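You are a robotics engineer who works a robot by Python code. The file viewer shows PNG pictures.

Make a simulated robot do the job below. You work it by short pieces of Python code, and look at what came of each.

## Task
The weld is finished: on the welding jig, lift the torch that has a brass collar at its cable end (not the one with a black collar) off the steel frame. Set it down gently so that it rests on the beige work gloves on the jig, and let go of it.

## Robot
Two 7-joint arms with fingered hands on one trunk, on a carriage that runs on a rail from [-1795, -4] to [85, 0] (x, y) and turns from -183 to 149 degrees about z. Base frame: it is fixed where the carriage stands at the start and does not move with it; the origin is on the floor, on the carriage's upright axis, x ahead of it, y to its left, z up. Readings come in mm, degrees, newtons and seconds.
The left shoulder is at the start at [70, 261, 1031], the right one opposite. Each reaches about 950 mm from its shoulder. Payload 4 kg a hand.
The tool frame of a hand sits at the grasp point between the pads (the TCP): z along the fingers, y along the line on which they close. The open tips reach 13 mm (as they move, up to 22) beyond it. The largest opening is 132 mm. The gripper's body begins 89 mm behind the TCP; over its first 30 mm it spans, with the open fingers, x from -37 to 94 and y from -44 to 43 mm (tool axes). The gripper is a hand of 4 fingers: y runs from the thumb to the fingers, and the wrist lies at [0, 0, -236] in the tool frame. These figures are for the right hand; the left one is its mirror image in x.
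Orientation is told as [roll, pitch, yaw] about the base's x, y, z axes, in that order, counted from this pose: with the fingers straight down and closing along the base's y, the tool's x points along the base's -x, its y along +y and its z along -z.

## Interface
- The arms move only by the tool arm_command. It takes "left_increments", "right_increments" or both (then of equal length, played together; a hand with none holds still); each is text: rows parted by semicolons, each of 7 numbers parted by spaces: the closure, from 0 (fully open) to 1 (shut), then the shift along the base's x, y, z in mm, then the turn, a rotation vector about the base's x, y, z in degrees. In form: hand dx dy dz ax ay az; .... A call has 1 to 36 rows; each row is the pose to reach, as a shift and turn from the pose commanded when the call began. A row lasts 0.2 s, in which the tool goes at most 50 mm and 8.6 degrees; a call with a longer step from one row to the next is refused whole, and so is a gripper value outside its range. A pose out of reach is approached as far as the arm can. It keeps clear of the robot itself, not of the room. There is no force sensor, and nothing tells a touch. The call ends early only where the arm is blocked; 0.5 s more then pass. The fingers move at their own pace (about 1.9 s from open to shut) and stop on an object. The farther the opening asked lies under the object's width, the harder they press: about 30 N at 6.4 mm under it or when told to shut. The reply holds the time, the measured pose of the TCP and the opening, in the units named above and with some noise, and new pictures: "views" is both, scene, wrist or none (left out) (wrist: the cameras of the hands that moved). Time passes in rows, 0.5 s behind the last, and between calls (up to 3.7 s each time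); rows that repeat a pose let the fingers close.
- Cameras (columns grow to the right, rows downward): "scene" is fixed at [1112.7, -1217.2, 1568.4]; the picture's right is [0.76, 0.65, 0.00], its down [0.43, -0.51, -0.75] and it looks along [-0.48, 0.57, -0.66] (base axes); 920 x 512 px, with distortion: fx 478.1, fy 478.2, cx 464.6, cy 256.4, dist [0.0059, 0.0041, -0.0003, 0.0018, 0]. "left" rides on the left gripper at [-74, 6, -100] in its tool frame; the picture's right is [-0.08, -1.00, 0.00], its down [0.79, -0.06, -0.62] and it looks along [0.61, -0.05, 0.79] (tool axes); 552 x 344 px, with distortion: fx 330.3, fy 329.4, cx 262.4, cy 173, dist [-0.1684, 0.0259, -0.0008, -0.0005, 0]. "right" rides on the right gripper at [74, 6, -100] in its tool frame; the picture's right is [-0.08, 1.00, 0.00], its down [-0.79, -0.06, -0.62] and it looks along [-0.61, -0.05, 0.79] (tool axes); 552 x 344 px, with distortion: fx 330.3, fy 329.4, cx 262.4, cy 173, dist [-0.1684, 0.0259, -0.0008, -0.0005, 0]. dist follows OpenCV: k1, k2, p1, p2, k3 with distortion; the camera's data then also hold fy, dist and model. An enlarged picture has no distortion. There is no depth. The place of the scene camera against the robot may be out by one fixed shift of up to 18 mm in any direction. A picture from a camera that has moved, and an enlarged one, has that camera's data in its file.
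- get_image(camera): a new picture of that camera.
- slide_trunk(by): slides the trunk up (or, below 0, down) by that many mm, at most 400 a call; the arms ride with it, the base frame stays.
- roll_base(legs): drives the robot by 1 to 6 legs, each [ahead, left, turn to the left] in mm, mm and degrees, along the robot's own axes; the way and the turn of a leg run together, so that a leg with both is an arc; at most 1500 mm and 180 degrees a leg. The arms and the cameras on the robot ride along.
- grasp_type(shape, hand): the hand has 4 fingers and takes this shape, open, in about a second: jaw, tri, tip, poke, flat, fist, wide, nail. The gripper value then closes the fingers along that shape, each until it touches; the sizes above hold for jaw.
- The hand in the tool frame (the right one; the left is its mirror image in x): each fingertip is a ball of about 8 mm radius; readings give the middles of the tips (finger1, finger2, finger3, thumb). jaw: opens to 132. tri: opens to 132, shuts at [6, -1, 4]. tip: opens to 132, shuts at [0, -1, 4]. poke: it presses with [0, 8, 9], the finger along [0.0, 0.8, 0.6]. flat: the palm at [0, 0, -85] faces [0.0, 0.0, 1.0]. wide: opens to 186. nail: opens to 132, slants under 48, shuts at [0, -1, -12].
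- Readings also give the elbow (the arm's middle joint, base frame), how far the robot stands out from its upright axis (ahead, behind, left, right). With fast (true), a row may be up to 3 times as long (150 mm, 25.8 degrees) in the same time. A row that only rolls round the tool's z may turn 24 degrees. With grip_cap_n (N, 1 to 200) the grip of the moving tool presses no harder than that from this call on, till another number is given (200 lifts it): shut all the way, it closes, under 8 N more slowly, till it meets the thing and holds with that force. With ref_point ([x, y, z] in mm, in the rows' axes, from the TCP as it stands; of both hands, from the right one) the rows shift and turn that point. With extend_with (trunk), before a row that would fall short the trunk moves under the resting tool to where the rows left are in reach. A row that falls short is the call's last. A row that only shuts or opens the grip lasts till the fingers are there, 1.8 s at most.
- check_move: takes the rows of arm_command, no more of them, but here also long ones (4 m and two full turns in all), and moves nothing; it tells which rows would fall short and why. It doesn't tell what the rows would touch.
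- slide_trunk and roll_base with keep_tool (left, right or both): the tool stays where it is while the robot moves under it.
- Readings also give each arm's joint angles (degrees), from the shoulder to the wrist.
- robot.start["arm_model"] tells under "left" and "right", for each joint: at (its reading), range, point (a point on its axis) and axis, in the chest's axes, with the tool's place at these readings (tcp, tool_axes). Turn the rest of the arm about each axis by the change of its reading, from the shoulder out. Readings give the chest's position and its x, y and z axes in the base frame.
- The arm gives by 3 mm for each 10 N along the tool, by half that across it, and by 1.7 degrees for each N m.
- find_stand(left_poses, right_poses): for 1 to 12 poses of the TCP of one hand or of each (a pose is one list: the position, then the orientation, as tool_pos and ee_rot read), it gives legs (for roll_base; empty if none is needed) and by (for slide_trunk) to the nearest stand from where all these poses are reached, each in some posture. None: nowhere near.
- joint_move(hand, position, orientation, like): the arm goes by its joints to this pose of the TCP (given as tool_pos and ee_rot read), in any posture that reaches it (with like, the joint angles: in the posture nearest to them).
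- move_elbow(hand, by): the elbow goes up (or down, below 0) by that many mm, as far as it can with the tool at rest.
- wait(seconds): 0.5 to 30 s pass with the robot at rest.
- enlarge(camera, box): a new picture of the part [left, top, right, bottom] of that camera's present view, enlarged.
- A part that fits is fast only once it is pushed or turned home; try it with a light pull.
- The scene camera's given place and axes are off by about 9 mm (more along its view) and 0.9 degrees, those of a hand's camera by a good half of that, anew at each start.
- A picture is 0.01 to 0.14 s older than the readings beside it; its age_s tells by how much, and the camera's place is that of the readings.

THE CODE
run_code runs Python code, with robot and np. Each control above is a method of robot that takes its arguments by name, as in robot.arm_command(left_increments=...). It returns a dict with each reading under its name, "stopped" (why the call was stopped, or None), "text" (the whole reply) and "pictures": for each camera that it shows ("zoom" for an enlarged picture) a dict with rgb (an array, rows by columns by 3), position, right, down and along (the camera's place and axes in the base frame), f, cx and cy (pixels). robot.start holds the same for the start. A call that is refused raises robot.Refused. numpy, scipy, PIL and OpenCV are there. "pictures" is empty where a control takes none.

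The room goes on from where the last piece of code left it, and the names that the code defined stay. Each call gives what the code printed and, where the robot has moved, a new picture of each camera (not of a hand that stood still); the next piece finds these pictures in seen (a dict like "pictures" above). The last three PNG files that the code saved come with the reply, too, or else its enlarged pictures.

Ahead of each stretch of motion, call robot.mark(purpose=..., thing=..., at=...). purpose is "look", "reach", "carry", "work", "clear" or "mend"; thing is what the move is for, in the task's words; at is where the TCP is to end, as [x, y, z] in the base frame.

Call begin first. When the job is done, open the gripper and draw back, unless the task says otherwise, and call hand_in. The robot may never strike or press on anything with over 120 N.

Request:
begin()

```text
The code runs in /workdir/runs/start0.
time_s: 0.0
left_tool_pos: [568.7, -69.1, 1144.8]
left_ee_rot: [-0.1, 0.1, 0.0]
left_gripper_width: 131.8
left_shape: jaw
left_fingertips: [[-22.2, 74.3, 4.5], [-0.1, 73.9, 5.5], [22.8, 74.3, 5.3], [-0.2, -76.3, 4.5]]
left_joint angles: [124.2, -12.9, -95.9, 22.5, -63.5, 115.2, -50.3]
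left_elbow: [363.6, 149.8, 1228.3]
right_tool_pos: [201.5, -657.7, 1078.6]
right_ee_rot: [-0.2, -0.1, 0.0]
right_gripper_width: 131.7
right_shape: jaw
right_fingertips: [[22.6, 73.9, 5.4], [-0.1, 73.4, 5.2], [-22.9, 74.4, 5.2], [0.0, -75.1, 3.8]]
right_joint angles: [131.9, 8.4, 63.5, 108.1, 45.2, 91.5, -37.2]
right_elbow: [333.2, -344.8, 1282.4]
trunk travel left (down, up): [-508.0, 432.0]
robot x, y, heading: [0.4, 0.7, -0.1]
stands out: [669.0, 2005.0, 330.0, 746.0]
chest position: [-1.1, -0.4, 1030.0]
chest axes: [[1.0, 0.0, 0.0], [0.0, 1.0, 0.0], [0.0, 0.0, 1.0]]
at 0 s; pictures: scene, right, left
```

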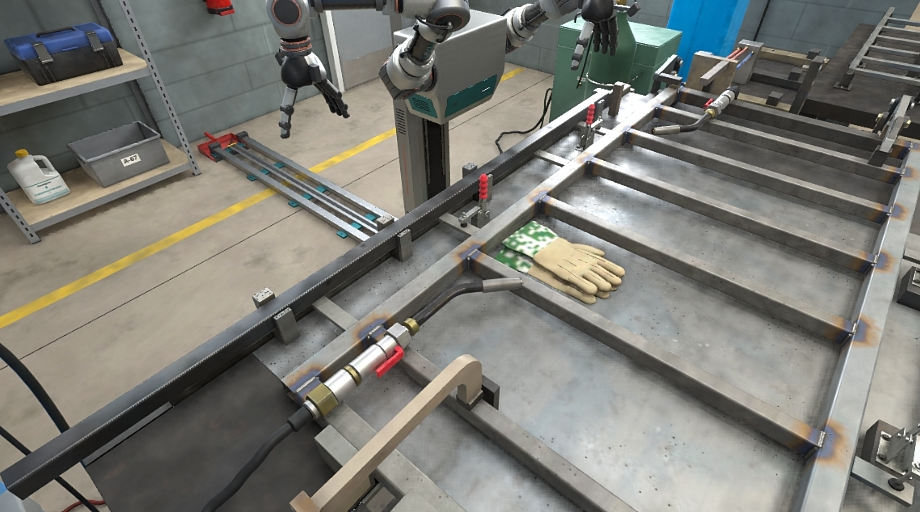

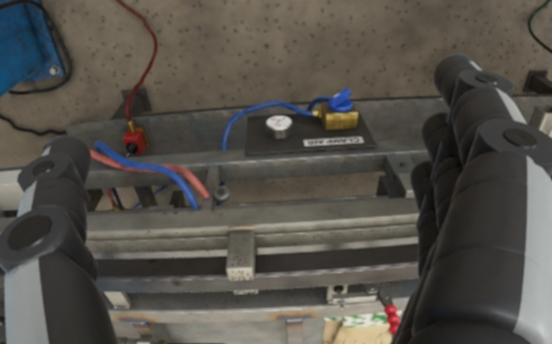

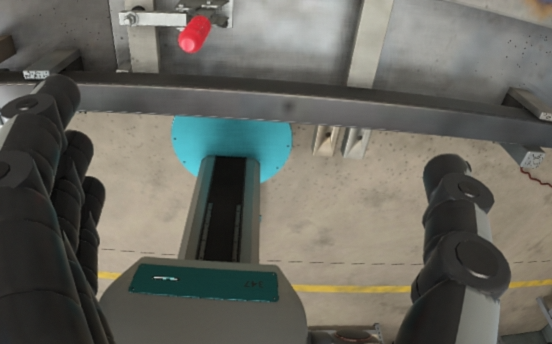

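```python
from PIL import Image
print(robot.start.keys())
for k,v in robot.start['pictures'].items():
    print(k,{a:b for a,b in v.items() if a!='rgb'})
r=robot.enlarge(camera='scene',box=[270,250,550,450]); z1=r['pictures']['zoom']; print({a:b for a,b in z1.items() if a!='rgb'}, z1['rgb'].shape)
r=robot.enlarge(camera='scene',box=[620,40,800,160]); z2=r['pictures']['zoom']
r=robot.enlarge(camera='scene',box=[460,190,660,330]); z3=r['pictures']['zoom']
```

```text
dict_keys(['stopped', 'text', 'time_s', 'left_tool_pos', 'left_ee_rot', 'left_gripper_width', 'left_shape', 'left_fingertips', 'left_joint angles', 'left_elbow', 'right_tool_pos', 'right_ee_rot', 'right_gripper_width', 'right_shape', 'right_fingertips', 'right_joint angles', 'right_elbow', 'trunk travel left (down, up)', 'robot x, y, heading', 'stands out', 'chest position', 'chest axes', 'pictures', 'arm_model'])
scene {'position': array([ 1112.7, -1217.2,  1568.4]), 'right': array([0.7638, 0.6454, 0.    ]), 'down': array([ 0.4282, -0.5068, -0.7482]), 'along': array([-0.4829,  0.5715, -0.6635]), 'f': 478.1, 'cx': 464.6, 'cy': 256.4, 'fy': 478.2, 'dist': array([ 0.0059,  0.0041, -0.0003,  0.0018,  0.    ]), 'model': 'radial', 'age_s': 0.085}
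right {'position': array([ 128.2, -652.4, 1180.1]), 'right': array([ 0.0777,  0.9969, -0.0013]), 'down': array([ 0.7852, -0.0604,  0.6163]), 'along': array([ 0.6144, -0.0488, -0.7875]), 'f': 330.3, 'cx': 262.4, 'cy': 173.0, 'fy': 329.4, 'dist': array([-0.1684,  0.0259, -0.0008, -0.0005,  0.    ]), 'model': 'radial', 'age_s': 0.021}
left {'position': array([ 642.3,  -60.9, 1246.2]), 'right': array([ 7.78e-02, -9.97e-01, -2.00e-04]), 'down': array([-0.7848, -0.0613,  0.6167]), 'along': array([-0.6149, -0.0478, -0.7872]), 'f': 330.3, 'cx': 262.4, 'cy': 173.0, 'fy': 329.4, 'dist': array([-0.1684,  0.0259, -0.0008, -0.0005,  0.    ]), 'model': 'radial', 'age_s': 0.043}
{'position': array([ 1112.7, -1217.2,  1568.4]), 'right': array([0.7638, 0.6454, 0.    ]), 'down': array([ 0.4282, -0.5068, -0.7482]), 'along': array([-0.4829,  0.5715, -0.6635]), 'f': 1222.6, 'cx': 599.9, 'cy': 16.2, 'age_s': 0.085} (511, 920, 3)
at 0 s; pictures: 002_zoom.png, 003_zoom.png, 004_zoom.png
```

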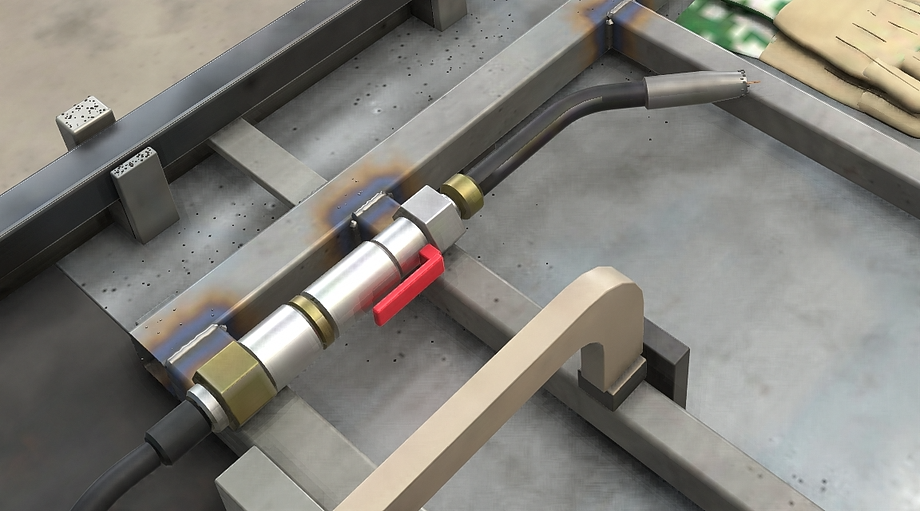

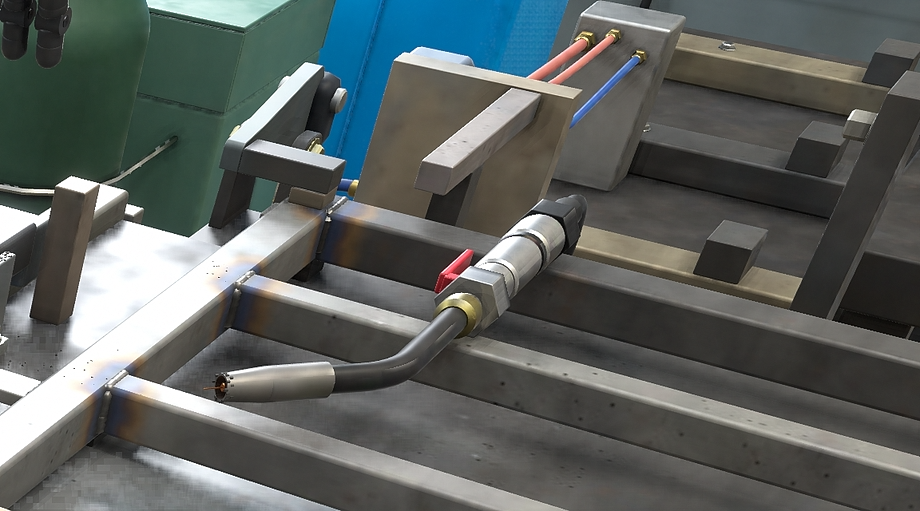

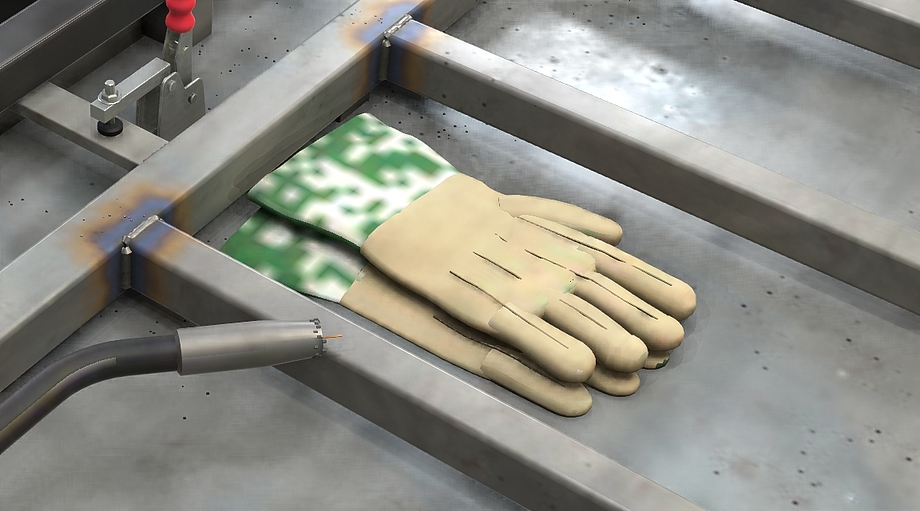

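```python
import cv2
def ray(p,u,v):
    f=p['f'];fy=p.get('fy',f)
    if 'dist' in p:
        K=np.array([[f,0,p['cx']],[0,fy,p['cy']],[0,0,1.]])
        x,y=cv2.undistortPointsIter(np.array([[[u,v]]],float),K,np.array(p['dist'],float),None,None,(3,100,1e-9))[0,0]
    else:
        x=(u-p['cx'])/f;y=(v-p['cy'])/fy
    d=x*np.array(p['right'])+y*np.array(p['down'])+np.array(p['along'])
    return np.array(p['position'],float),d/np.linalg.norm(d)
def onz(p,u,v,z):
    o,d=ray(p,u,v);return o+d*(z-o[2])/d[2]
def tri(*obs):
    A=np.zeros((3,3));b=np.zeros(3);R=[]
    for p,u,v in obs:
        o,d=ray(p,u,v);M=np.eye(3)-np.outer(d,d);A+=M;b+=M@o;R.append((o,M))
    X=np.linalg.solve(A,b)
    return X.round(1),[round(float(np.linalg.norm(M@(X-o))),1) for o,M in R]
def proj(p,X):
    X=np.array(X,float)-p['position'];c=np.array([X@p['right'],X@p['down'],X@p['along']])
    K=np.array([[p['f'],0,p['cx']],[0,p.get('fy',p['f']),p['cy']],[0,0,1.]])
    return cv2.projectPoints(c.reshape(1,1,3),np.zeros(3),np.zeros(3),K,np.array(p.get('dist',np.zeros(5)),float))[0].ravel()
S0=robot.start['pictures']['scene'];R0=robot.start['pictures']['right'];L0=robot.start['pictures']['left']
z4=robot.enlarge(camera='right',box=[80,210,430,344])['pictures']['zoom']
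z5=robot.enlarge(camera='left',box=[0,0,280,140])['pictures']['zoom']
z6=robot.enlarge(camera='scene',box=[370,150,530,280])['pictures']['zoom']
```

```text
at 0 s; pictures: 005_zoom.png, 006_zoom.png, 007_zoom.png
```

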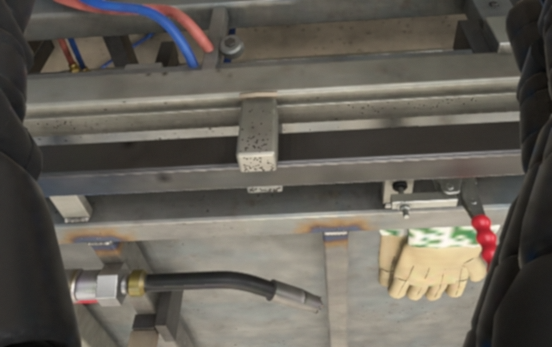

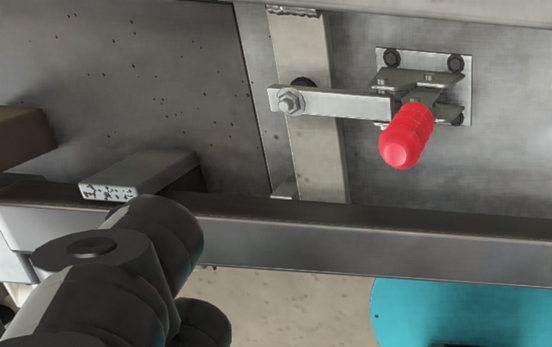

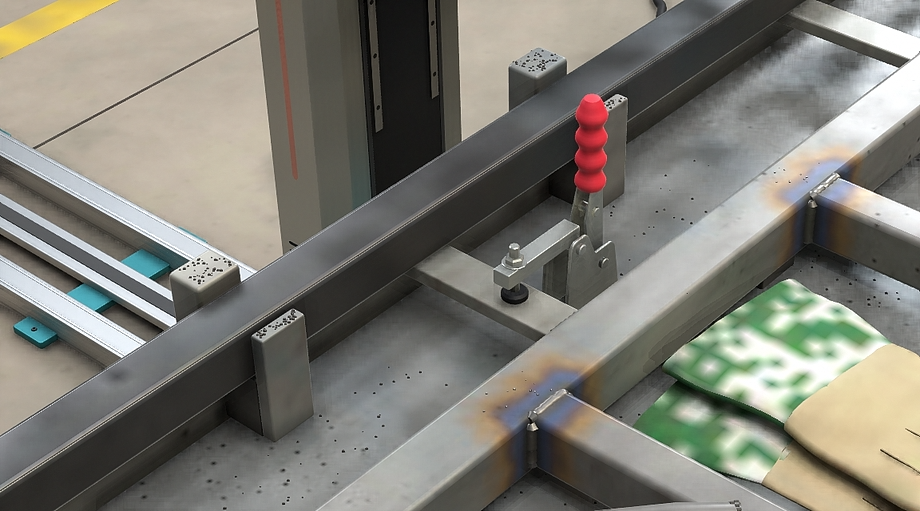

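```python
print('weld mid', tri((z6,549,402),(z4,336,235)))
print('weld mid (z1)', tri((z1,620,10),(z4,336,235)))
print('weld2', tri((z1,369,206),(z4,96,242)))
print('bolt', tri((z6,514,246),(z4,406,214)))
print('post', tri((z6,205,270),(z4,257,161)))
print('post2', tri((z6,278,323),(z4,265,188)))
print('nozzle tip', tri((z1,745,83),(z4,320,304)))
print('nozzle base', tri((z1,647,93),(z4,274,291)))
print('brass ring', tri((z1,462,196),(z4,137,283)))
print('hex', tri((z1,432,218),(z4,112,286)))
print('glove finger', tri((z3,578,368),(z4,398,293)))
print('glove finger3', tri((z3,670,335),(z4,434,296)))
print('glove finger4', tri((z3,683,300),(z4,455,292)))
```

```text
weld mid (array([ 645.4, -639.4,  920.3]), [0.7, 0.7])
weld mid (z1) (array([ 647.2, -640.4,  918.6]), [0.7, 0.7])
weld2 (array([ 644.4, -911.4,  919.2]), [3.3, 3.3])
bolt (array([ 563.7, -572. ,  944.1]), [1.4, 1.4])
post (array([ 455.9, -703.7,  951.6]), [0.8, 0.8])
post2 (array([ 510.5, -703.2,  942.6]), [1.0, 1.0])
nozzle tip (array([ 783.1, -663.4,  938.9]), [0.5, 0.5])
nozzle base (array([ 735.6, -718. ,  940.2]), [0.1, 0.1])
brass ring (array([ 701.6, -875.2,  941. ]), [2.1, 2.1])
hex (array([ 701.2, -903.4,  943.8]), [3.1, 3.1])
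glove finger (array([ 878.4, -550.6,  892. ]), [0.1, 0.1])
glove finger3 (array([ 903.8, -493.9,  888.9]), [1.4, 1.4])
glove finger4 (array([ 896.2, -463.1,  887.8]), [2.1, 2.1])
at 0 s; pictures: none, as the robot has not moved
```

```python
for n,(u,v) in dict(tip=(745,83),nozb=(647,93),bend=(575,108),ring=(462,196),hex=(432,218),groove=(388,258),midring=(313,320),brasshex=(236,381),back=(205,408),boot=(165,445)).items():
    print(n,onz(z1,u,v,941).round(0))
print('lever',onz(z1,432,254,950).round(0),onz(z1,378,316,950).round(0))
for n,(u,v) in dict(r1a=(619,28),r1b=(920,198),r1c=(650,18),r1d=(920,155),r2a=(450,268),r2b=(770,511),r2c=(465,252),r2d=(825,511),r3a=(232,428),r3b=(290,390),r3c=(376,466),la=(133,333),lb=(580,0),lc=(600,25),ld=(350,220)).items():
    print(n,onz(z1,u,v,918).round(0))
print('gloves')
for n,(u,v) in dict(cuffa=(366,114),cuffb=(250,192),wra=(458,174),wrb=(362,248),thumb=(620,232),f1=(692,303),f2=(680,338),f3=(643,360),f4=(590,372),mid=(470,255),kn=(540,280)).items():
    print(n,onz(z3,u,v,895).round(0),onz(z3,u,v,910).round(0))
for n,(u,v) in dict(a=(420,25),b=(920,262),c=(390,47),d=(920,295),e=(160,222),f=(700,511),g=(133,255),h=(600,511)).items():
    print(n,onz(z3,u,v,918).round(0))
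z7=robot.enlarge(camera='scene',box=[0,300,380,512])['pictures']['zoom']
z8=robot.enlarge(camera='scene',box=[280,330,600,512])['pictures']['zoom']
z9=robot.enlarge(camera='scene',box=[290,310,440,425])['pictures']['zoom']
```

```text
tip [ 784. -665.  941.]
nozb [ 736. -719.  941.]
bend [ 706. -764.  941.]
ring [ 702. -873.  941.]
hex [ 700. -899.  941.]
groove [ 702. -939.  941.]
midring [  702. -1000.   941.]
brasshex [  701. -1056.   941.]
back [  701. -1078.   941.]
boot [  703. -1106.   941.]
lever [ 727. -923.  950.] [ 736. -976.  950.]
r1a [ 660. -658.  918.]
r1b [ 929. -659.  918.]
r1c [ 671. -633.  918.]
r1d [ 909. -624.  918.]
r2a [ 724. -909.  918.]
r2b [ 976. -910.  918.]
r2c [ 723. -893.  918.]
r2d [ 999. -891.  918.]
r3a [  709. -1070.   918.]
r3b [  715. -1033.   918.]
r3c [  790. -1032.   918.]
la [  609. -1070.   918.]
lb [ 614. -652.  918.]
lc [ 646. -665.  918.]
ld [ 644. -924.  918.]
gloves
cuffa [ 666. -440.  895.] [ 676. -457.  910.]
cuffb [ 656. -549.  895.] [ 666. -564.  910.]
wra [ 743. -454.  895.] [ 751. -471.  910.]
wrb [ 736. -548.  895.] [ 744. -563.  910.]
thumb [ 844. -438.  895.] [ 850. -456.  910.]
f1 [ 903. -467.  895.] [ 908. -484.  910.]
f2 [ 911. -497.  895.] [ 915. -513.  910.]
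f3 [ 903. -525.  895.] [ 908. -541.  910.]
f4 [ 886. -552.  895.] [ 891. -567.  910.]
mid [ 787. -513.  895.] [ 794. -528.  910.]
kn [ 829. -505.  895.] [ 835. -521.  910.]
a [ 655. -364.  918.]
b [ 992. -381.  918.]
c [ 653. -397.  918.]
d [1002. -407.  918.]
e [ 649. -626.  918.]
f [ 979. -624.  918.]
g [ 655. -658.  918.]
h [ 943. -654.  918.]
at 0 s; pictures: 008_zoom.png, 009_zoom.png, 010_zoom.png
```

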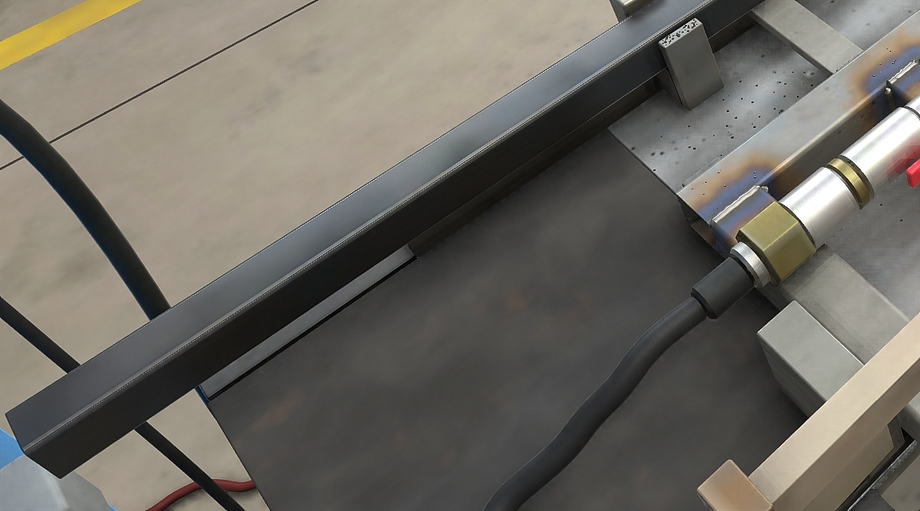

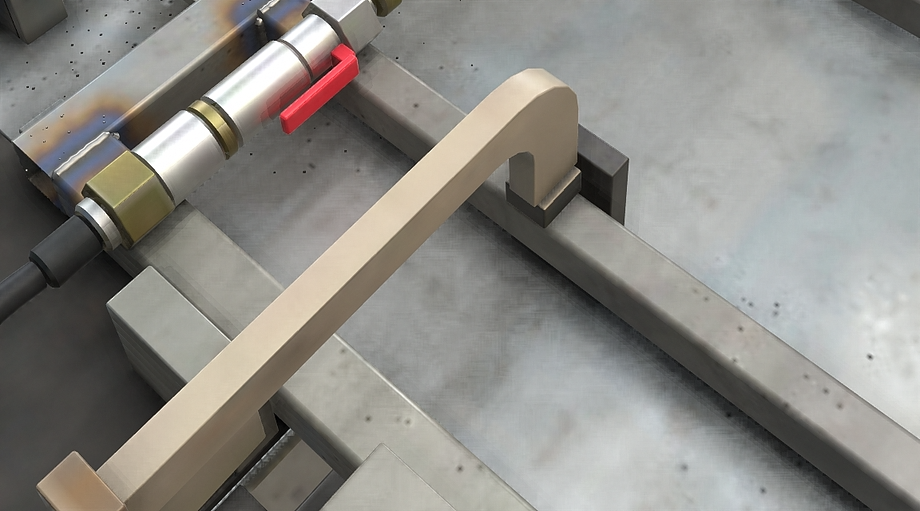

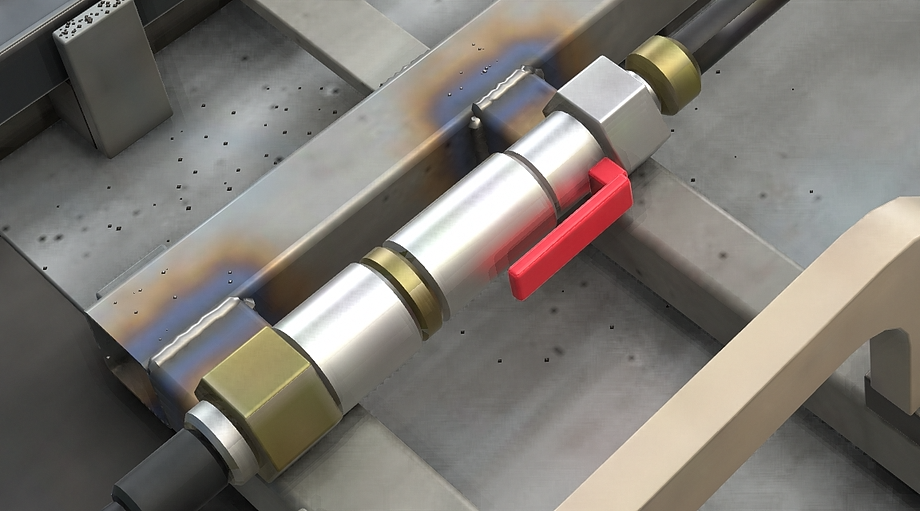

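```python
import pprint
pprint.pprint(robot.start['arm_model']['right'])
from scipy.spatial.transform import Rotation as Rot
RB=np.diag([-1.,1,-1])
def R_of(rpy): return Rot.from_euler('xyz',rpy,degrees=True).as_matrix()@RB
def rpy_of(R): return Rot.from_matrix(R@RB.T).as_euler('xyz',degrees=True)
def frame(z,y):
    z=np.array(z,float);z/=np.linalg.norm(z);y=np.array(y,float);y-=z*(y@z);y/=np.linalg.norm(y)
    return np.c_[np.cross(y,z),y,z]
for yy in (-830,-900,-950,-1005):
  for tilt in (0,20,35,50):
    out=[]
    for s in (1,-1):
        t=np.radians(tilt)
        R=frame([0,-np.sin(t),-np.cos(t)],[s,0,0])
        try:
            r=robot.find_stand(right_poses=[[701,yy,941]+list(rpy_of(R).round(1))])
            out.append(r['text'][:150].replace('\n',' '))
        except Exception as e: out.append(str(e)[:100])
    print(yy,tilt,out)
```

```text
{'at': [131.95, 8.39, 63.5, 108.09, 45.2, 91.5, -37.15],
 'axis': [[0.0, -1.0, 0.0],
          [0.6684, 0.0, -0.7438],
          [0.7358, -0.146, 0.6613],
          [0.5498, -0.4413, -0.7092],
          [-0.6043, -0.7963, 0.0271],
          [0.7966, -0.6045, 0.0001],
          [-0.0005, -0.0009, -1.0]],
 'point': [[70.0, -188.0, 0.0],
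           [70.0, -261.1, 0.0],
           [152.3, -277.4, 73.9],
           [331.8, -343.2, 254.0],
           [285.9, -440.3, 279.0],
           [201.8, -658.4, 285.1],
           [201.7, -658.4, 230.1]],
 'range': [[-66.0, 170.0],
           [-23.0, 147.0],
           [-147.0, 147.0],
           [2.0, 144.0],
           [-164.0, 164.0],
           [-115.0, 115.0],
           [-172.0, 172.0]],
 'slides': [False, False, False, False, False, False, False],
 'tcp': [201.6, -658.6, 48.7],
 'tool_axes': [[-1.0, 0.0007, 0.0005],
               [0.0007, 1.0, -0.0009],
               [-0.0005, -0.0009, -1.0]]}
-830 0 ['legs: None by: None', 'legs: None by: None']
-830 20 ['legs: None by: None', 'legs: None by: None']
-830 35 ['legs: [[82.8, 0.2, 0.0], [0.0, 0.0, 15.0]] by: 100.0', 'legs: [[82.8, 0.2, 0.0], [0.0, 0.0, 15.0]] by: 100.0']
-830 50 ['legs: [[82.8, 0.2, 0.0], [0.0, 0.0, 15.0]] by: 0.0', 'legs: [[82.8, 0.2, 0.0], [0.0, 0.0, 15.0]] by: 0.0']
-900 0 ['legs: None by: None', 'legs: None by: None']
-900 20 ['legs: None by: None', 'legs: None by: None']
-900 35 ['legs: None by: None', 'legs: None by: None']
-900 50 ['legs: [[82.8, 0.2, 0.0], [0.0, 0.0, 30.0]] by: 0.0', 'legs: [[82.8, 0.2, 0.0], [0.0, 0.0, 30.0]] by: 0.0']
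-950 0 ['legs: None by: None', 'legs: None by: None']
-950 20 ['legs: None by: None', 'legs: None by: None']
-950 35 ['legs: None by: None', 'legs: None by: None']
-950 50 ['legs: None by: None', 'legs: None by: None']
-1005 0 ['legs: None by: None', 'legs: None by: None']
-1005 20 ['legs: None by: None', 'legs: None by: None']
-1005 35 ['legs: None by: None', 'legs: None by: None']
-1005 50 ['legs: None by: None', 'legs: None by: None']
at 0 s; pictures: scene
```

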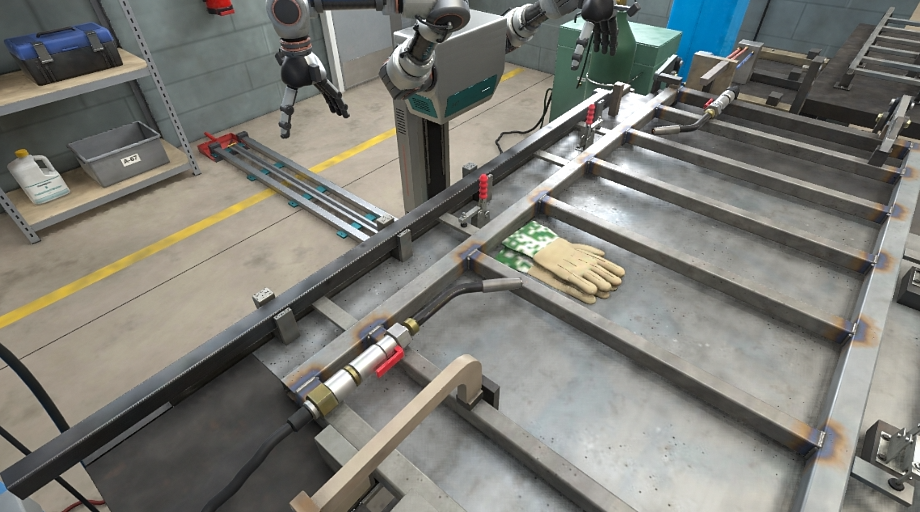

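```python
za=robot.enlarge(camera='right',box=[300,275,420,344])['pictures']['zoom']
zb=robot.enlarge(camera='scene',box=[490,215,640,310])['pictures']['zoom']
zc=robot.enlarge(camera='scene',box=[130,380,370,512])['pictures']['zoom']
```

```text
at 0 s; pictures: 044_zoom.png, 045_zoom.png, 046_zoom.png
```

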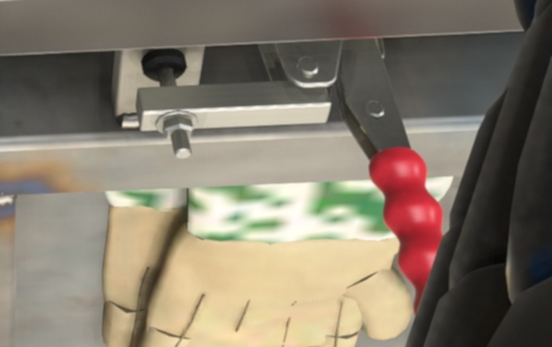

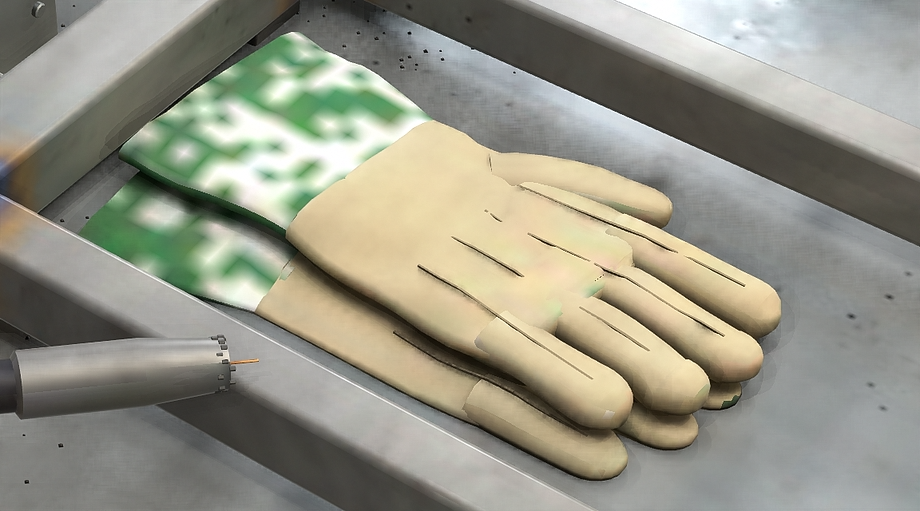

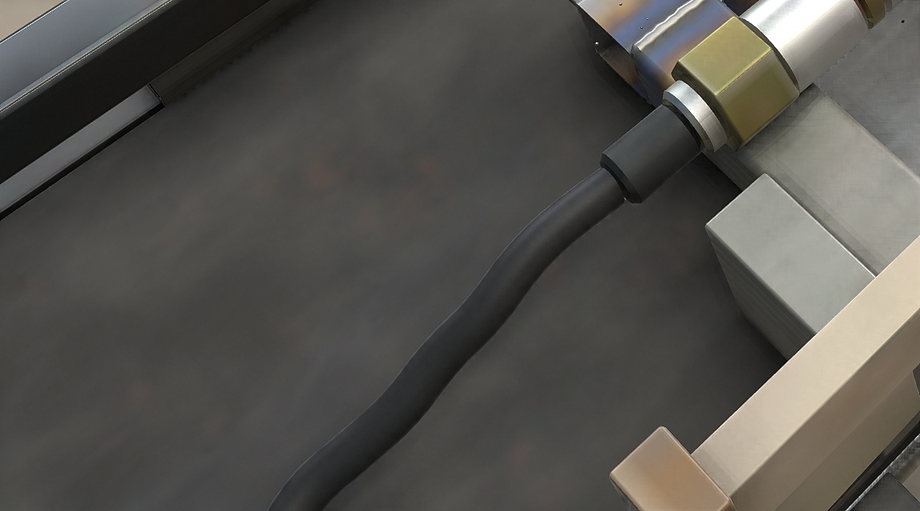

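```python
print('seam1 start',tri((zb,419,266),(za,204,294)))
print('seam2 start',tri((zb,454,237),(za,249,301)))
print('seam2 end',tri((zb,523,276),(za,236,331)))
print('seam3 start',tri((zb,529,234),(za,290,318)))
print('thumb root',tri((zb,489,152),(za,378,272)))
print('cuff corner',tri((zb,290,232),(za,188,234)))
print('lower seam',tri((zb,394,332),(za,149,268)))
print('lower cuff',tri((zb,256,310),(za,110,205)))
print('red top',tri((z6,591,100),(z4,490,262)))
for u,v in [(610,185),(520,265),(440,360),(300,495)]:
    print([onz(zc,u,v,z).round(0) for z in (940,900,860)])
# beige clamp arm
for u,v in [(530,70),(110,480)]:
    print('beige',[onz(z8,u,v,z).round(0) for z in (960,980,1000)])
print('pad',onz(z8,545,226,918).round(0),onz(z8,580,192,918).round(0))
AM=robot.start['arm_model']['right']
ax=np.array(AM['axis']);pt=np.array(AM['point']);q0=np.array(AM['at']);rng=np.array(AM['range'])
T0R=np.array(AM['tool_axes']).T;T0p=np.array(AM['tcp'])
def fk(q):
    R=np.eye(3);t=np.zeros(3);P=[]
    for i in range(7):
        P.append(R@pt[i]+t)
        Ri=Rot.from_rotvec(ax[i]/np.linalg.norm(ax[i])*np.radians(q[i]-q0[i])).as_matrix()
        t=t+R@(pt[i]-Ri@pt[i]);R=R@Ri
    return R@T0p+t,R@T0R,np.array(P)
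for q4 in (2,10,18,25,35,45,60):
    q=q0.copy();q[3]=q4;p,R,P=fk(q);print(q4,np.linalg.norm(P[5]-P[1]).round(1),np.linalg.norm(P[5]-p).round(1))
```

```text
seam1 start (array([ 786.6, -535. ,  895.3]), [1.8, 1.8])
seam2 start (array([ 789.4, -514.6,  897.9]), [1.9, 1.9])
seam2 end (array([ 821.4, -517.2,  897.9]), [2.1, 2.1])
seam3 start (array([ 810.5, -493.2,  897.1]), [1.7, 1.7])
thumb root (array([ 771.7, -457.8,  895. ]), [1.9, 1.9])
cuff corner (array([ 735.2, -546.1,  891.5]), [1.2, 1.2])
lower seam (array([ 791.9, -557.5,  880.1]), [1.6, 1.6])
lower cuff (array([ 741.4, -577. ,  874.6]), [2.0, 2.0])
red top (array([ 559.5, -505.3,  998.3]), [8.1, 8.1])
[array([  701., -1114.,   940.]), array([  675., -1107.,   900.]), array([  649., -1101.,   860.])]
[array([  703., -1152.,   940.]), array([  677., -1148.,   900.]), array([  650., -1144.,   860.])]
[array([  712., -1189.,   940.]), array([  686., -1187.,   900.]), array([  660., -1185.,   860.])]
[array([  717., -1242.,   940.]), array([  691., -1243.,   900.]), array([  666., -1245.,   860.])]
beige [array([ 819., -870.,  960.]), array([ 829., -881.,  980.]), array([ 838., -892., 1000.])]
beige [array([  820., -1153.,   960.]), array([  830., -1155.,   980.]), array([  839., -1157.,  1000.])]
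pad [ 871. -918.  918.] [ 872. -890.  918.]
2 707.8 236.4
10 713.0 236.4
18 714.7 236.4
25 713.3 236.4
35 706.9 236.4
45 695.0 236.4
60 667.5 236.4
at 0 s; pictures: none, as the robot has not moved
```

```python
zd=robot.enlarge(camera='scene',box=[355,312,435,362])['pictures']['zoom']
ze=robot.enlarge(camera='scene',box=[220,30,400,145])['pictures']['zoom']
zf=robot.enlarge(camera='scene',box=[380,330,530,430])['pictures']['zoom']
```

```text
at 0 s; pictures: 047_zoom.png, 048_zoom.png, 049_zoom.png
```

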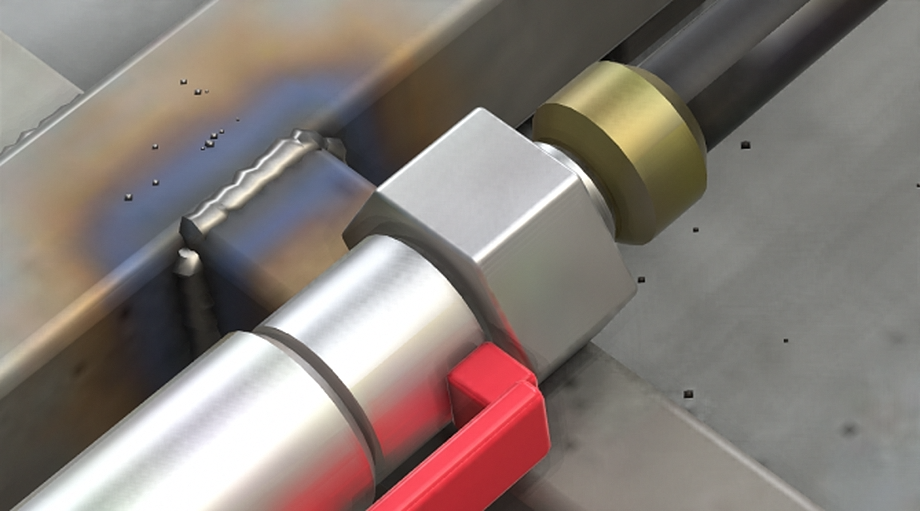

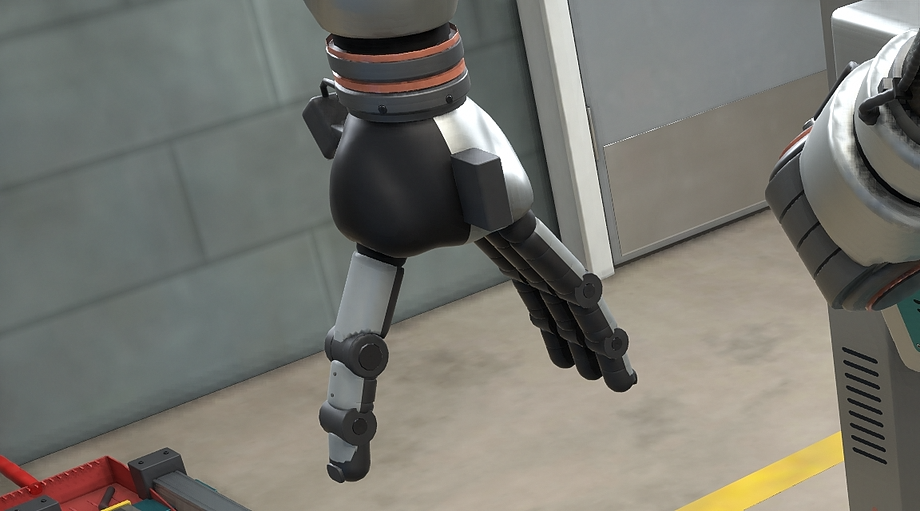

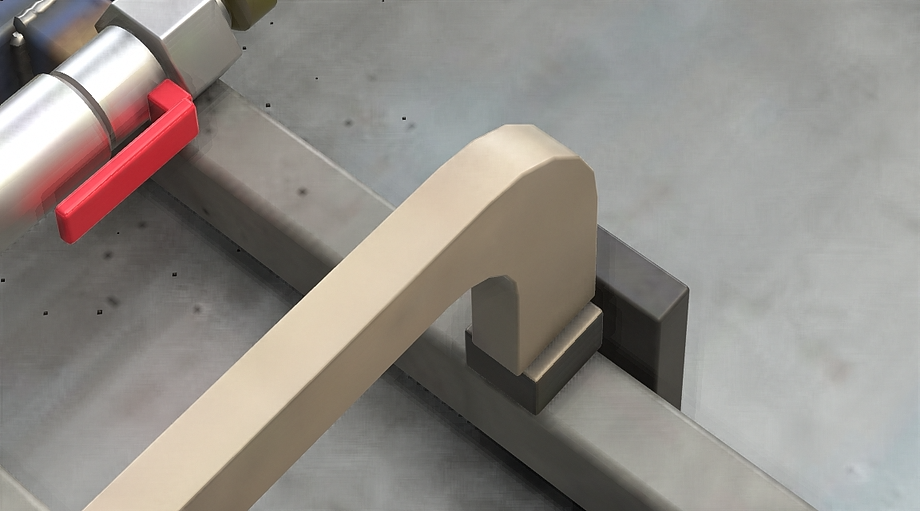

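```python
for zt in (956,960):
    print('hex top',[onz(zd,u,v,zt).round(1) for u,v in [(378,190),(481,108),(579,177),(478,263)]])
for za_ in (938,940):
    print('corner',[onz(zd,u,v,za_).round(1) for u,v in [(636,290),(540,380)]])
print('rung',[onz(zd,u,v,917).round(1) for u,v in [(592,342),(820,510),(325,152),(375,190),(205,250),(270,305)]])
print('trig',[onz(zd,u,v,946).round(1) for u,v in [(448,376),(490,342),(537,384),(385,510)]],[onz(zf,u,v,946).round(1) for u,v in [(57,206),(66,214)]])
print('thumb tip',proj(ze,np.array([201.5,-657.7-75.1,1078.6-3.8])),'f',[proj(ze,np.array([201.5+dx,-657.7+74,1078.6-5.3])) for dx in (-23,0,23)])
from scipy.optimize import least_squares
def ik(p,R,head,bx=84,zc=1150,qs=None):
    Rb=Rot.from_euler('z',head,degrees=True).as_matrix()
    pc=Rb.T@(np.array(p,float)-[bx,0,zc]);Rc=Rb.T@R
    qs=q0 if qs is None else qs
    def f(q):
        a,b,_=fk(q);return np.r_[a-pc,Rot.from_matrix(b@Rc.T).as_rotvec()*300,(q-qs)*0.003]
    s=least_squares(f,np.clip(qs,rng[:,0]+3.1,rng[:,1]-3.1),bounds=(rng[:,0]+3,rng[:,1]-3))
    _,_,P=fk(s.x)
    W=pc-236.4*Rc[:,2]
    return s.x.round(0),round(float(np.linalg.norm(s.fun[:6])),1),round(float(np.linalg.norm(W-pt[1])),0),(Rb@P[3]+[bx,0,zc]).round(0)
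def Rg(tau,rho,alpha=0):
    t,r=np.radians([tau,rho])
    R=frame([np.sin(r)*np.cos(t),-np.sin(t),-np.cos(r)*np.cos(t)],[-np.cos(r),0,-np.sin(r)])
    return Rot.from_euler('z',-alpha,degrees=True).as_matrix()@R
for tau,rho in ((28,12),(31,12),(28,18)):
  for head in (22,30,36,45):
    R=Rg(tau,rho);g=np.array([701,-898,939])-10*R[:,2]
    print(tau,rho,head,'grasp',ik(g,R,head))
    for al,G in ((70,[868,-482,919]),):
        R=Rg(tau,rho,al);print('     place',ik(np.array(G)-10*R[:,2],R,head))
```

```text
hex top [array([ 688.1, -912.4,  956. ]), array([ 688.2, -889.8,  956. ]), array([ 710.8, -889.7,  956. ]), array([ 711.1, -912.4,  956. ])]
hex top [array([ 690.8, -914.4,  960. ]), array([ 691. , -891.9,  960. ]), array([ 713.4, -891.8,  960. ]), array([ 713.7, -914.4,  960. ])]
corner [array([ 722.9, -890.7,  938. ]), array([ 724. , -913.4,  938. ])]
corner [array([ 724.2, -891.7,  940. ]), array([ 725.2, -914.4,  940. ])]
rung [array([ 712. , -892.3,  917. ]), array([ 764.1, -892.4,  917. ]), array([ 647.8, -893.2,  917. ]), array([ 660.6, -893.3,  917. ]), array([ 648.3, -920.8,  917. ]), array([ 665.4, -921.6,  917. ])]
trig [array([ 717.3, -926.1,  946. ]), array([ 717.5, -917.2,  946. ]), array([ 729.1, -918.1,  946. ]), array([ 728.5, -950. ,  946. ])] [array([ 726.4, -972.2,  946. ]), array([ 730.6, -972.4,  946. ])]
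thumb tip [367.1229709  463.32805289] f [array([580.53316177, 352.36833018]), array([608.04736457, 364.49693607]), array([636.10753261, 376.86621029])]
28 12 22 grasp (array([118.,  62., 103.,  45.,  60.,  45., -79.]), 0.0, 699.0, array([ 501., -482., 1214.]))
     place (array([ 86.,  32.,  63.,  21.,  90., 104.,  39.]), 16.0, 738.0, array([ 609., -309., 1142.]))
28 12 30 grasp (array([136.,  73.,  86.,  41.,  57.,  45., -79.]), 0.0, 703.0, array([ 505., -480., 1211.]))
     place (array([ 87.,  40.,  74.,  24.,  77., 102.,  35.]), 0.0, 717.0, array([ 636., -288., 1144.]))
28 12 36 grasp (array([143.,  82.,  62.,  36.,  74.,  52., -82.]), 0.0, 711.0, array([ 516., -469., 1180.]))
     place (array([89., 40., 84., 40., 65., 95., 26.]), 0.0, 706.0, array([ 663., -230., 1147.]))
28 12 45 grasp (array([ 88., 103.,  99.,  21.,  90.,  57., -78.]), 9.9, 730.0, array([ 491., -467., 1150.]))
     place (array([91., 49., 87., 47., 61., 90., 21.]), 0.0, 696.0, array([ 687., -194., 1155.]))
31 12 22 grasp (array([120.,  59., 104.,  50.,  57.,  39., -80.]), 0.0, 690.0, array([ 508., -473., 1226.]))
     place (array([ 85.,  32.,  61.,  21.,  90., 106.,  39.]), 24.1, 748.0, array([ 609., -306., 1139.]))
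31 12 30 grasp (array([138.,  70.,  89.,  47.,  54.,  39., -81.]), 0.0, 694.0, array([ 513., -470., 1224.]))
     place (array([ 84.,  42.,  62.,  21.,  90., 106.,  36.]), 7.4, 727.0, array([ 634., -297., 1138.]))
31 12 36 grasp (array([146.,  77.,  69.,  44.,  67.,  44., -85.]), 0.0, 702.0, array([ 528., -457., 1201.]))
     place (array([ 87.,  46.,  78.,  28.,  71., 101.,  31.]), 0.0, 716.0, array([ 656., -263., 1142.]))
31 12 45 grasp (array([ 90., 102.,  95.,  21.,  90.,  55., -76.]), 2.2, 721.0, array([ 494., -465., 1147.]))
     place (array([88., 52., 86., 40., 62., 94., 24.]), 0.0, 705.0, array([ 684., -212., 1147.]))
28 18 22 grasp (array([130.,  61., 105.,  53.,  57.,  36., -85.]), 0.0, 686.0, array([ 487., -487., 1242.]))
     place (array([ 85.,  31.,  60.,  21.,  90., 102.,  42.]), 6.4, 726.0, array([ 611., -300., 1138.]))
28 18 30 grasp (array([147.,  70.,  85.,  50.,  59.,  38., -88.]), 0.0, 691.0, array([ 500., -478., 1233.]))
     place (array([87., 30., 82., 41., 66., 93., 31.]), 0.0, 705.0, array([ 647., -224., 1139.]))
28 18 36 grasp (array([150.,  78.,  66.,  46.,  77.,  45., -92.]), 0.0, 700.0, array([ 523., -461., 1200.]))
     place (array([88., 34., 85., 50., 63., 89., 26.]), 0.0, 692.0, array([ 667., -190., 1141.]))
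28 18 45 grasp (array([ 87., 104., 107.,  21.,  90.,  55., -80.]), 1.7, 720.0, array([ 482., -471., 1148.]))
     place (array([89., 44., 88., 56., 60., 84., 21.]), 0.0, 681.0, array([ 691., -159., 1149.]))
at 0 s; pictures: none, as the robot has not moved
```

```python
TH='torch with the brass collar'
robot.mark(purpose='reach',thing=TH,at=[699,-895,946])
r=robot.slide_trunk(by=125);print(r['stopped'],r['chest position'])
r=robot.roll_base(legs=[[83,0,0],[0,0,24]]);print(r['text'])
last=r
```

```text
None [0.6, -0.6, 1155.1]
time_s: 5.0
left_tool_pos: [630.7, 167.9, 1271.4]
left_ee_rot: [0.0, -0.2, 24.1]
left_gripper_width: 131.8
left_shape: jaw
left_fingertips: [[-22.2, 74.3, 4.5], [-0.1, 73.9, 5.5], [22.8, 74.3, 5.3], [-0.2, -76.3, 4.5]]
left_joint angles: [124.4, -13.1, -96.3, 22.2, -63.1, 115.2, -50.5]
left_elbow: [358.3, 283.3, 1353.3]
right_tool_pos: [534.8, -520.8, 1203.3]
right_ee_rot: [0.0, 0.0, 24.0]
right_gripper_width: 131.7
right_shape: jaw
right_fingertips: [[22.6, 73.9, 5.4], [-0.1, 73.4, 5.2], [-22.9, 74.4, 5.2], [0.0, -75.1, 3.8]]
right_joint angles: [132.1, 8.4, 63.5, 107.9, 45.1, 91.5, -37.0]
right_elbow: [527.9, -179.0, 1406.4]
trunk travel left (down, up): [-632.0, 308.0]
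robot x, y, heading: [83.2, -1.6, 24.3]
stands out: [668.0, 1958.0, 957.0, 746.0]
chest position: [82.6, 0.1, 1153.3]
chest axes: [[0.9135, 0.4069, 0.0003], [-0.4069, 0.9135, 0.0004], [-0.0001, -0.0004, 1.0]]
at 5 s; pictures: scene, right, left
```

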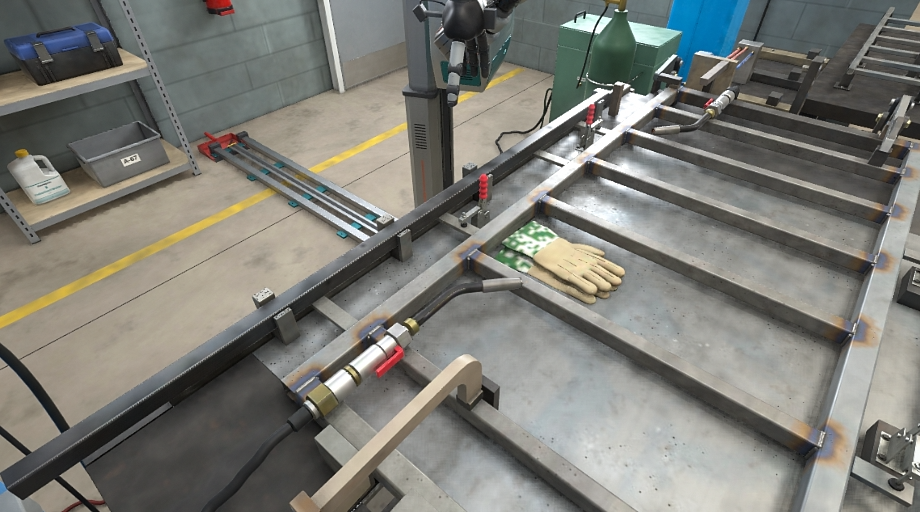

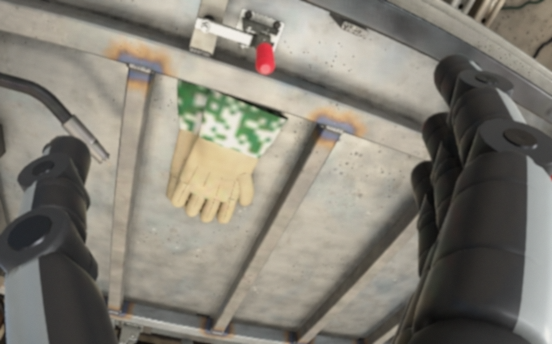

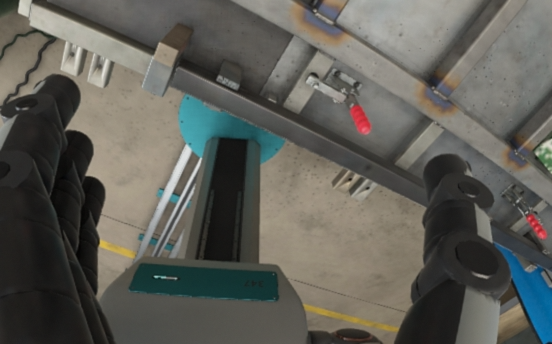

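```python
R1=seen['right']
zg=robot.enlarge(camera='right',box=[60,40,350,230])['pictures']['zoom']
zh=robot.enlarge(camera='right',box=[140,110,300,230])['pictures']['zoom']
```

```text
at 5 s; pictures: 053_zoom.png, 054_zoom.png
```

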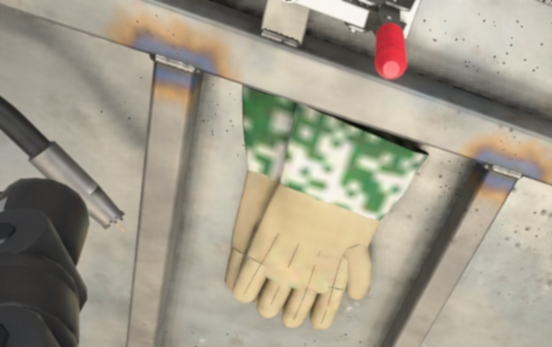

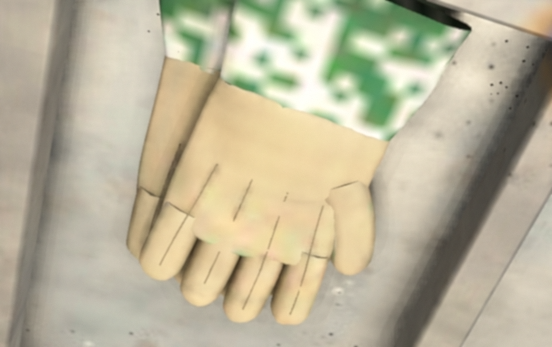

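```python
for n,a,b in [('s1 start',(419,266),(218,164)),('s1 end',(593,379),(160,264)),('s2 start',(454,237),(251,181)),('s2 end',(523,276),(234,220)),('f2 start',(581,306),(219,252)),('f2 end',(650,351),(204,283)),('s3 start',(529,234),(280,215)),('s3 end',(724,335),(245,309)),('s4 end',(743,285),(291,314)),('wrist r',(432,121),(389,141)),('cuff r',(298,33),(469,29))]:
    print(n,tri((zb,*a),(zh,*b)))
print('weld',tri((z6,549,402),(zg,175,63)),tri((z4,336,235),(zg,175,63)))
print('weld3',tri((z6,823,185),(zg,503,170)))
print('tip',tri((zb,232,363),(zg,117,221)))
print('rungs',[onz(zg,u,v,917).round(0) for u,v in [(190,80),(160,340),(153,80),(130,340),(487,178),(395,346),(520,182),(420,346),(230,80),(450,152)]])
def state(r): return np.array(r['right_tool_pos'],float),R_of(r['right_ee_rot'])
def rows_to(p0,R0_,way):
    # way: list of (closure,pos,R)
    out=[]
    for c,p,R in way:
        rv=Rot.from_matrix(R@R0_.T).as_rotvec(degrees=True)
        out.append(' '.join('%.3f'%x for x in [c,*(np.array(p)-p0),*rv]))
    return '; '.join(out)
def slerp(Ra,Rb,s): return Rot.from_rotvec(s*Rot.from_matrix(Rb@Ra.T).as_rotvec()).as_matrix()@Ra
def ease(s): return 0.5*s+0.5*(3*s*s-2*s**3)
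pc,Rc=state(last)
RG=Rg(29,12)
tipG=np.array([700,-898,937.5])+3*RG[:,2]
pG=tipG-13*RG[:,2]
pre=pG-75*RG[:,2]
print(pG,pre,rpy_of(RG))
N=14;way=[]
for i in range(1,N+1):
    s=ease(i/N)
    ctrl=pre-110*RG[:,2]
    p=(1-s)**2*pc+2*s*(1-s)*ctrl+s*s*pre
    way.append((0.53*min(1,i/10),p,slerp(Rc,RG,min(1,s*1.1))))
print(max(np.linalg.norm(b[1]-a[1]) for a,b in zip([(0,pc)]+way,way)))
print(robot.check_move(right_increments=rows_to(pc,Rc,way+[(0.53,pG,RG)]))['text'])
```

```text
s1 start (array([ 787.3, -536.6,  898.2]), [1.1, 1.1])
s1 end (array([ 870. , -552.4,  901.7]), [1.8, 1.8])
s2 start (array([ 790.3, -516.8,  901.3]), [1.1, 1.1])
s2 end (array([ 821.9, -519. ,  900.9]), [1.4, 1.4])
f2 start (array([ 847.8, -521.6,  902.6]), [1.6, 1.6])
f2 end (array([ 878.4, -524.3,  900.2]), [1.8, 1.8])
s3 start (array([ 810.8, -494.9,  899.4]), [1.4, 1.4])
s3 end (array([ 894.6, -495.5,  897.4]), [1.4, 1.4])
s4 end (array([ 887.8, -467.3,  898.9]), [1.4, 1.4])
wrist r (array([ 742.8, -452.9,  894.8]), [0.3, 0.3])
cuff r (array([ 665.8, -437.1,  893.1]), [0.5, 0.5])
weld (array([ 645. , -639.5,  920.6]), [0.9, 0.9]) (array([ 644.4, -640. ,  920.4]), [0.1, 0.1])
weld3 (array([ 645.6, -381. ,  921.6]), [1.3, 1.3])
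tip (array([ 784.9, -664.7,  941. ]), [1.5, 1.5])
rungs [array([ 655., -629.,  917.]), array([ 949., -624.,  917.]), array([ 664., -655.,  917.]), array([ 960., -654.,  917.]), array([ 658., -389.,  917.]), array([ 876., -390.,  917.]), array([ 652., -362.,  917.]), array([ 867., -365.,  917.]), array([ 645., -602.,  917.]), array([ 646., -427.,  917.])]
[ 698.18156338 -893.1519038   946.05507168] [ 684.54328872 -856.79118228 1010.21810929] [-13.659631    28.30827493  83.42581787]
42.53039082775287
every row is in reach
right fingertips at the last pose, as now bent (base frame): [[625.0, -915.0, 938.0], [627.0, -895.0, 927.0], [629.0, -875.0, 917.0], [772.0, -894.0, 959.0]]
at 5 s; pictures: scene
```

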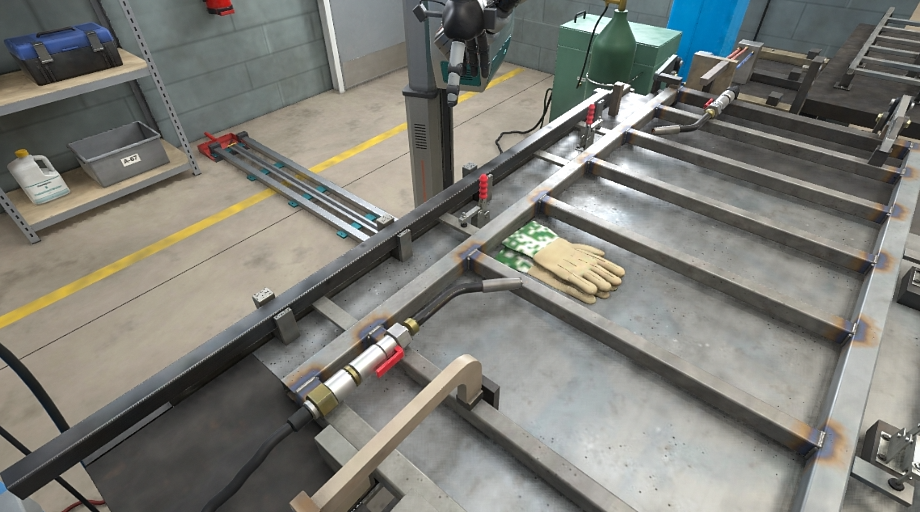

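```python
robot.mark(purpose='reach',thing=TH,at=list(pG.round(0)))
r=robot.arm_command(right_increments=rows_to(pc,Rc,way),views='both');print(r['text']);last=r
cmd=(pre.copy(),RG.copy())
R2=r['pictures']['right']
zi=robot.enlarge(camera='right',box=[150,60,400,220])['pictures']['zoom']
zj=robot.enlarge(camera='scene',box=[320,230,500,380])['pictures']['zoom']
```

```text
time_s: 8.1
left_tool_pos: [631.0, 168.1, 1271.3]
left_ee_rot: [0.0, -0.1, 24.1]
left_gripper_width: 131.8
left_shape: jaw
left_fingertips: [[-22.2, 74.3, 4.5], [-0.1, 73.9, 5.5], [22.8, 74.3, 5.3], [-0.2, -76.3, 4.5]]
left_joint angles: [124.4, -13.1, -96.3, 22.2, -63.1, 115.2, -50.5]
left_elbow: [358.3, 283.3, 1353.3]
right_tool_pos: [684.7, -855.2, 1009.7]
right_ee_rot: [-13.7, 28.2, 83.4]
right_gripper_width: 61.3
right_shape: jaw
right_fingertips: [[23.3, 39.2, 5.8], [0.6, 39.2, 5.7], [-23.5, 39.1, 4.7], [0.3, -40.3, 3.9]]
right_joint angles: [130.1, 50.9, 93.1, 65.6, 63.4, 41.6, -88.9]
right_elbow: [526.3, -426.1, 1288.6]
right joints allow a turn about the tool's z of: [260.0, -120.0]
trunk travel left (down, up): [-632.0, 308.0]
robot x, y, heading: [83.2, -1.6, 24.3]
stands out: [668.0, 1958.0, 957.0, 1061.0]
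chest position: [82.9, 0.2, 1153.3]
chest axes: [[0.9134, 0.407, 0.0], [-0.407, 0.9134, 0.0004], [0.0001, -0.0004, 1.0]]
at 8 s; pictures: scene, right, 058_zoom.png, 059_zoom.png
```

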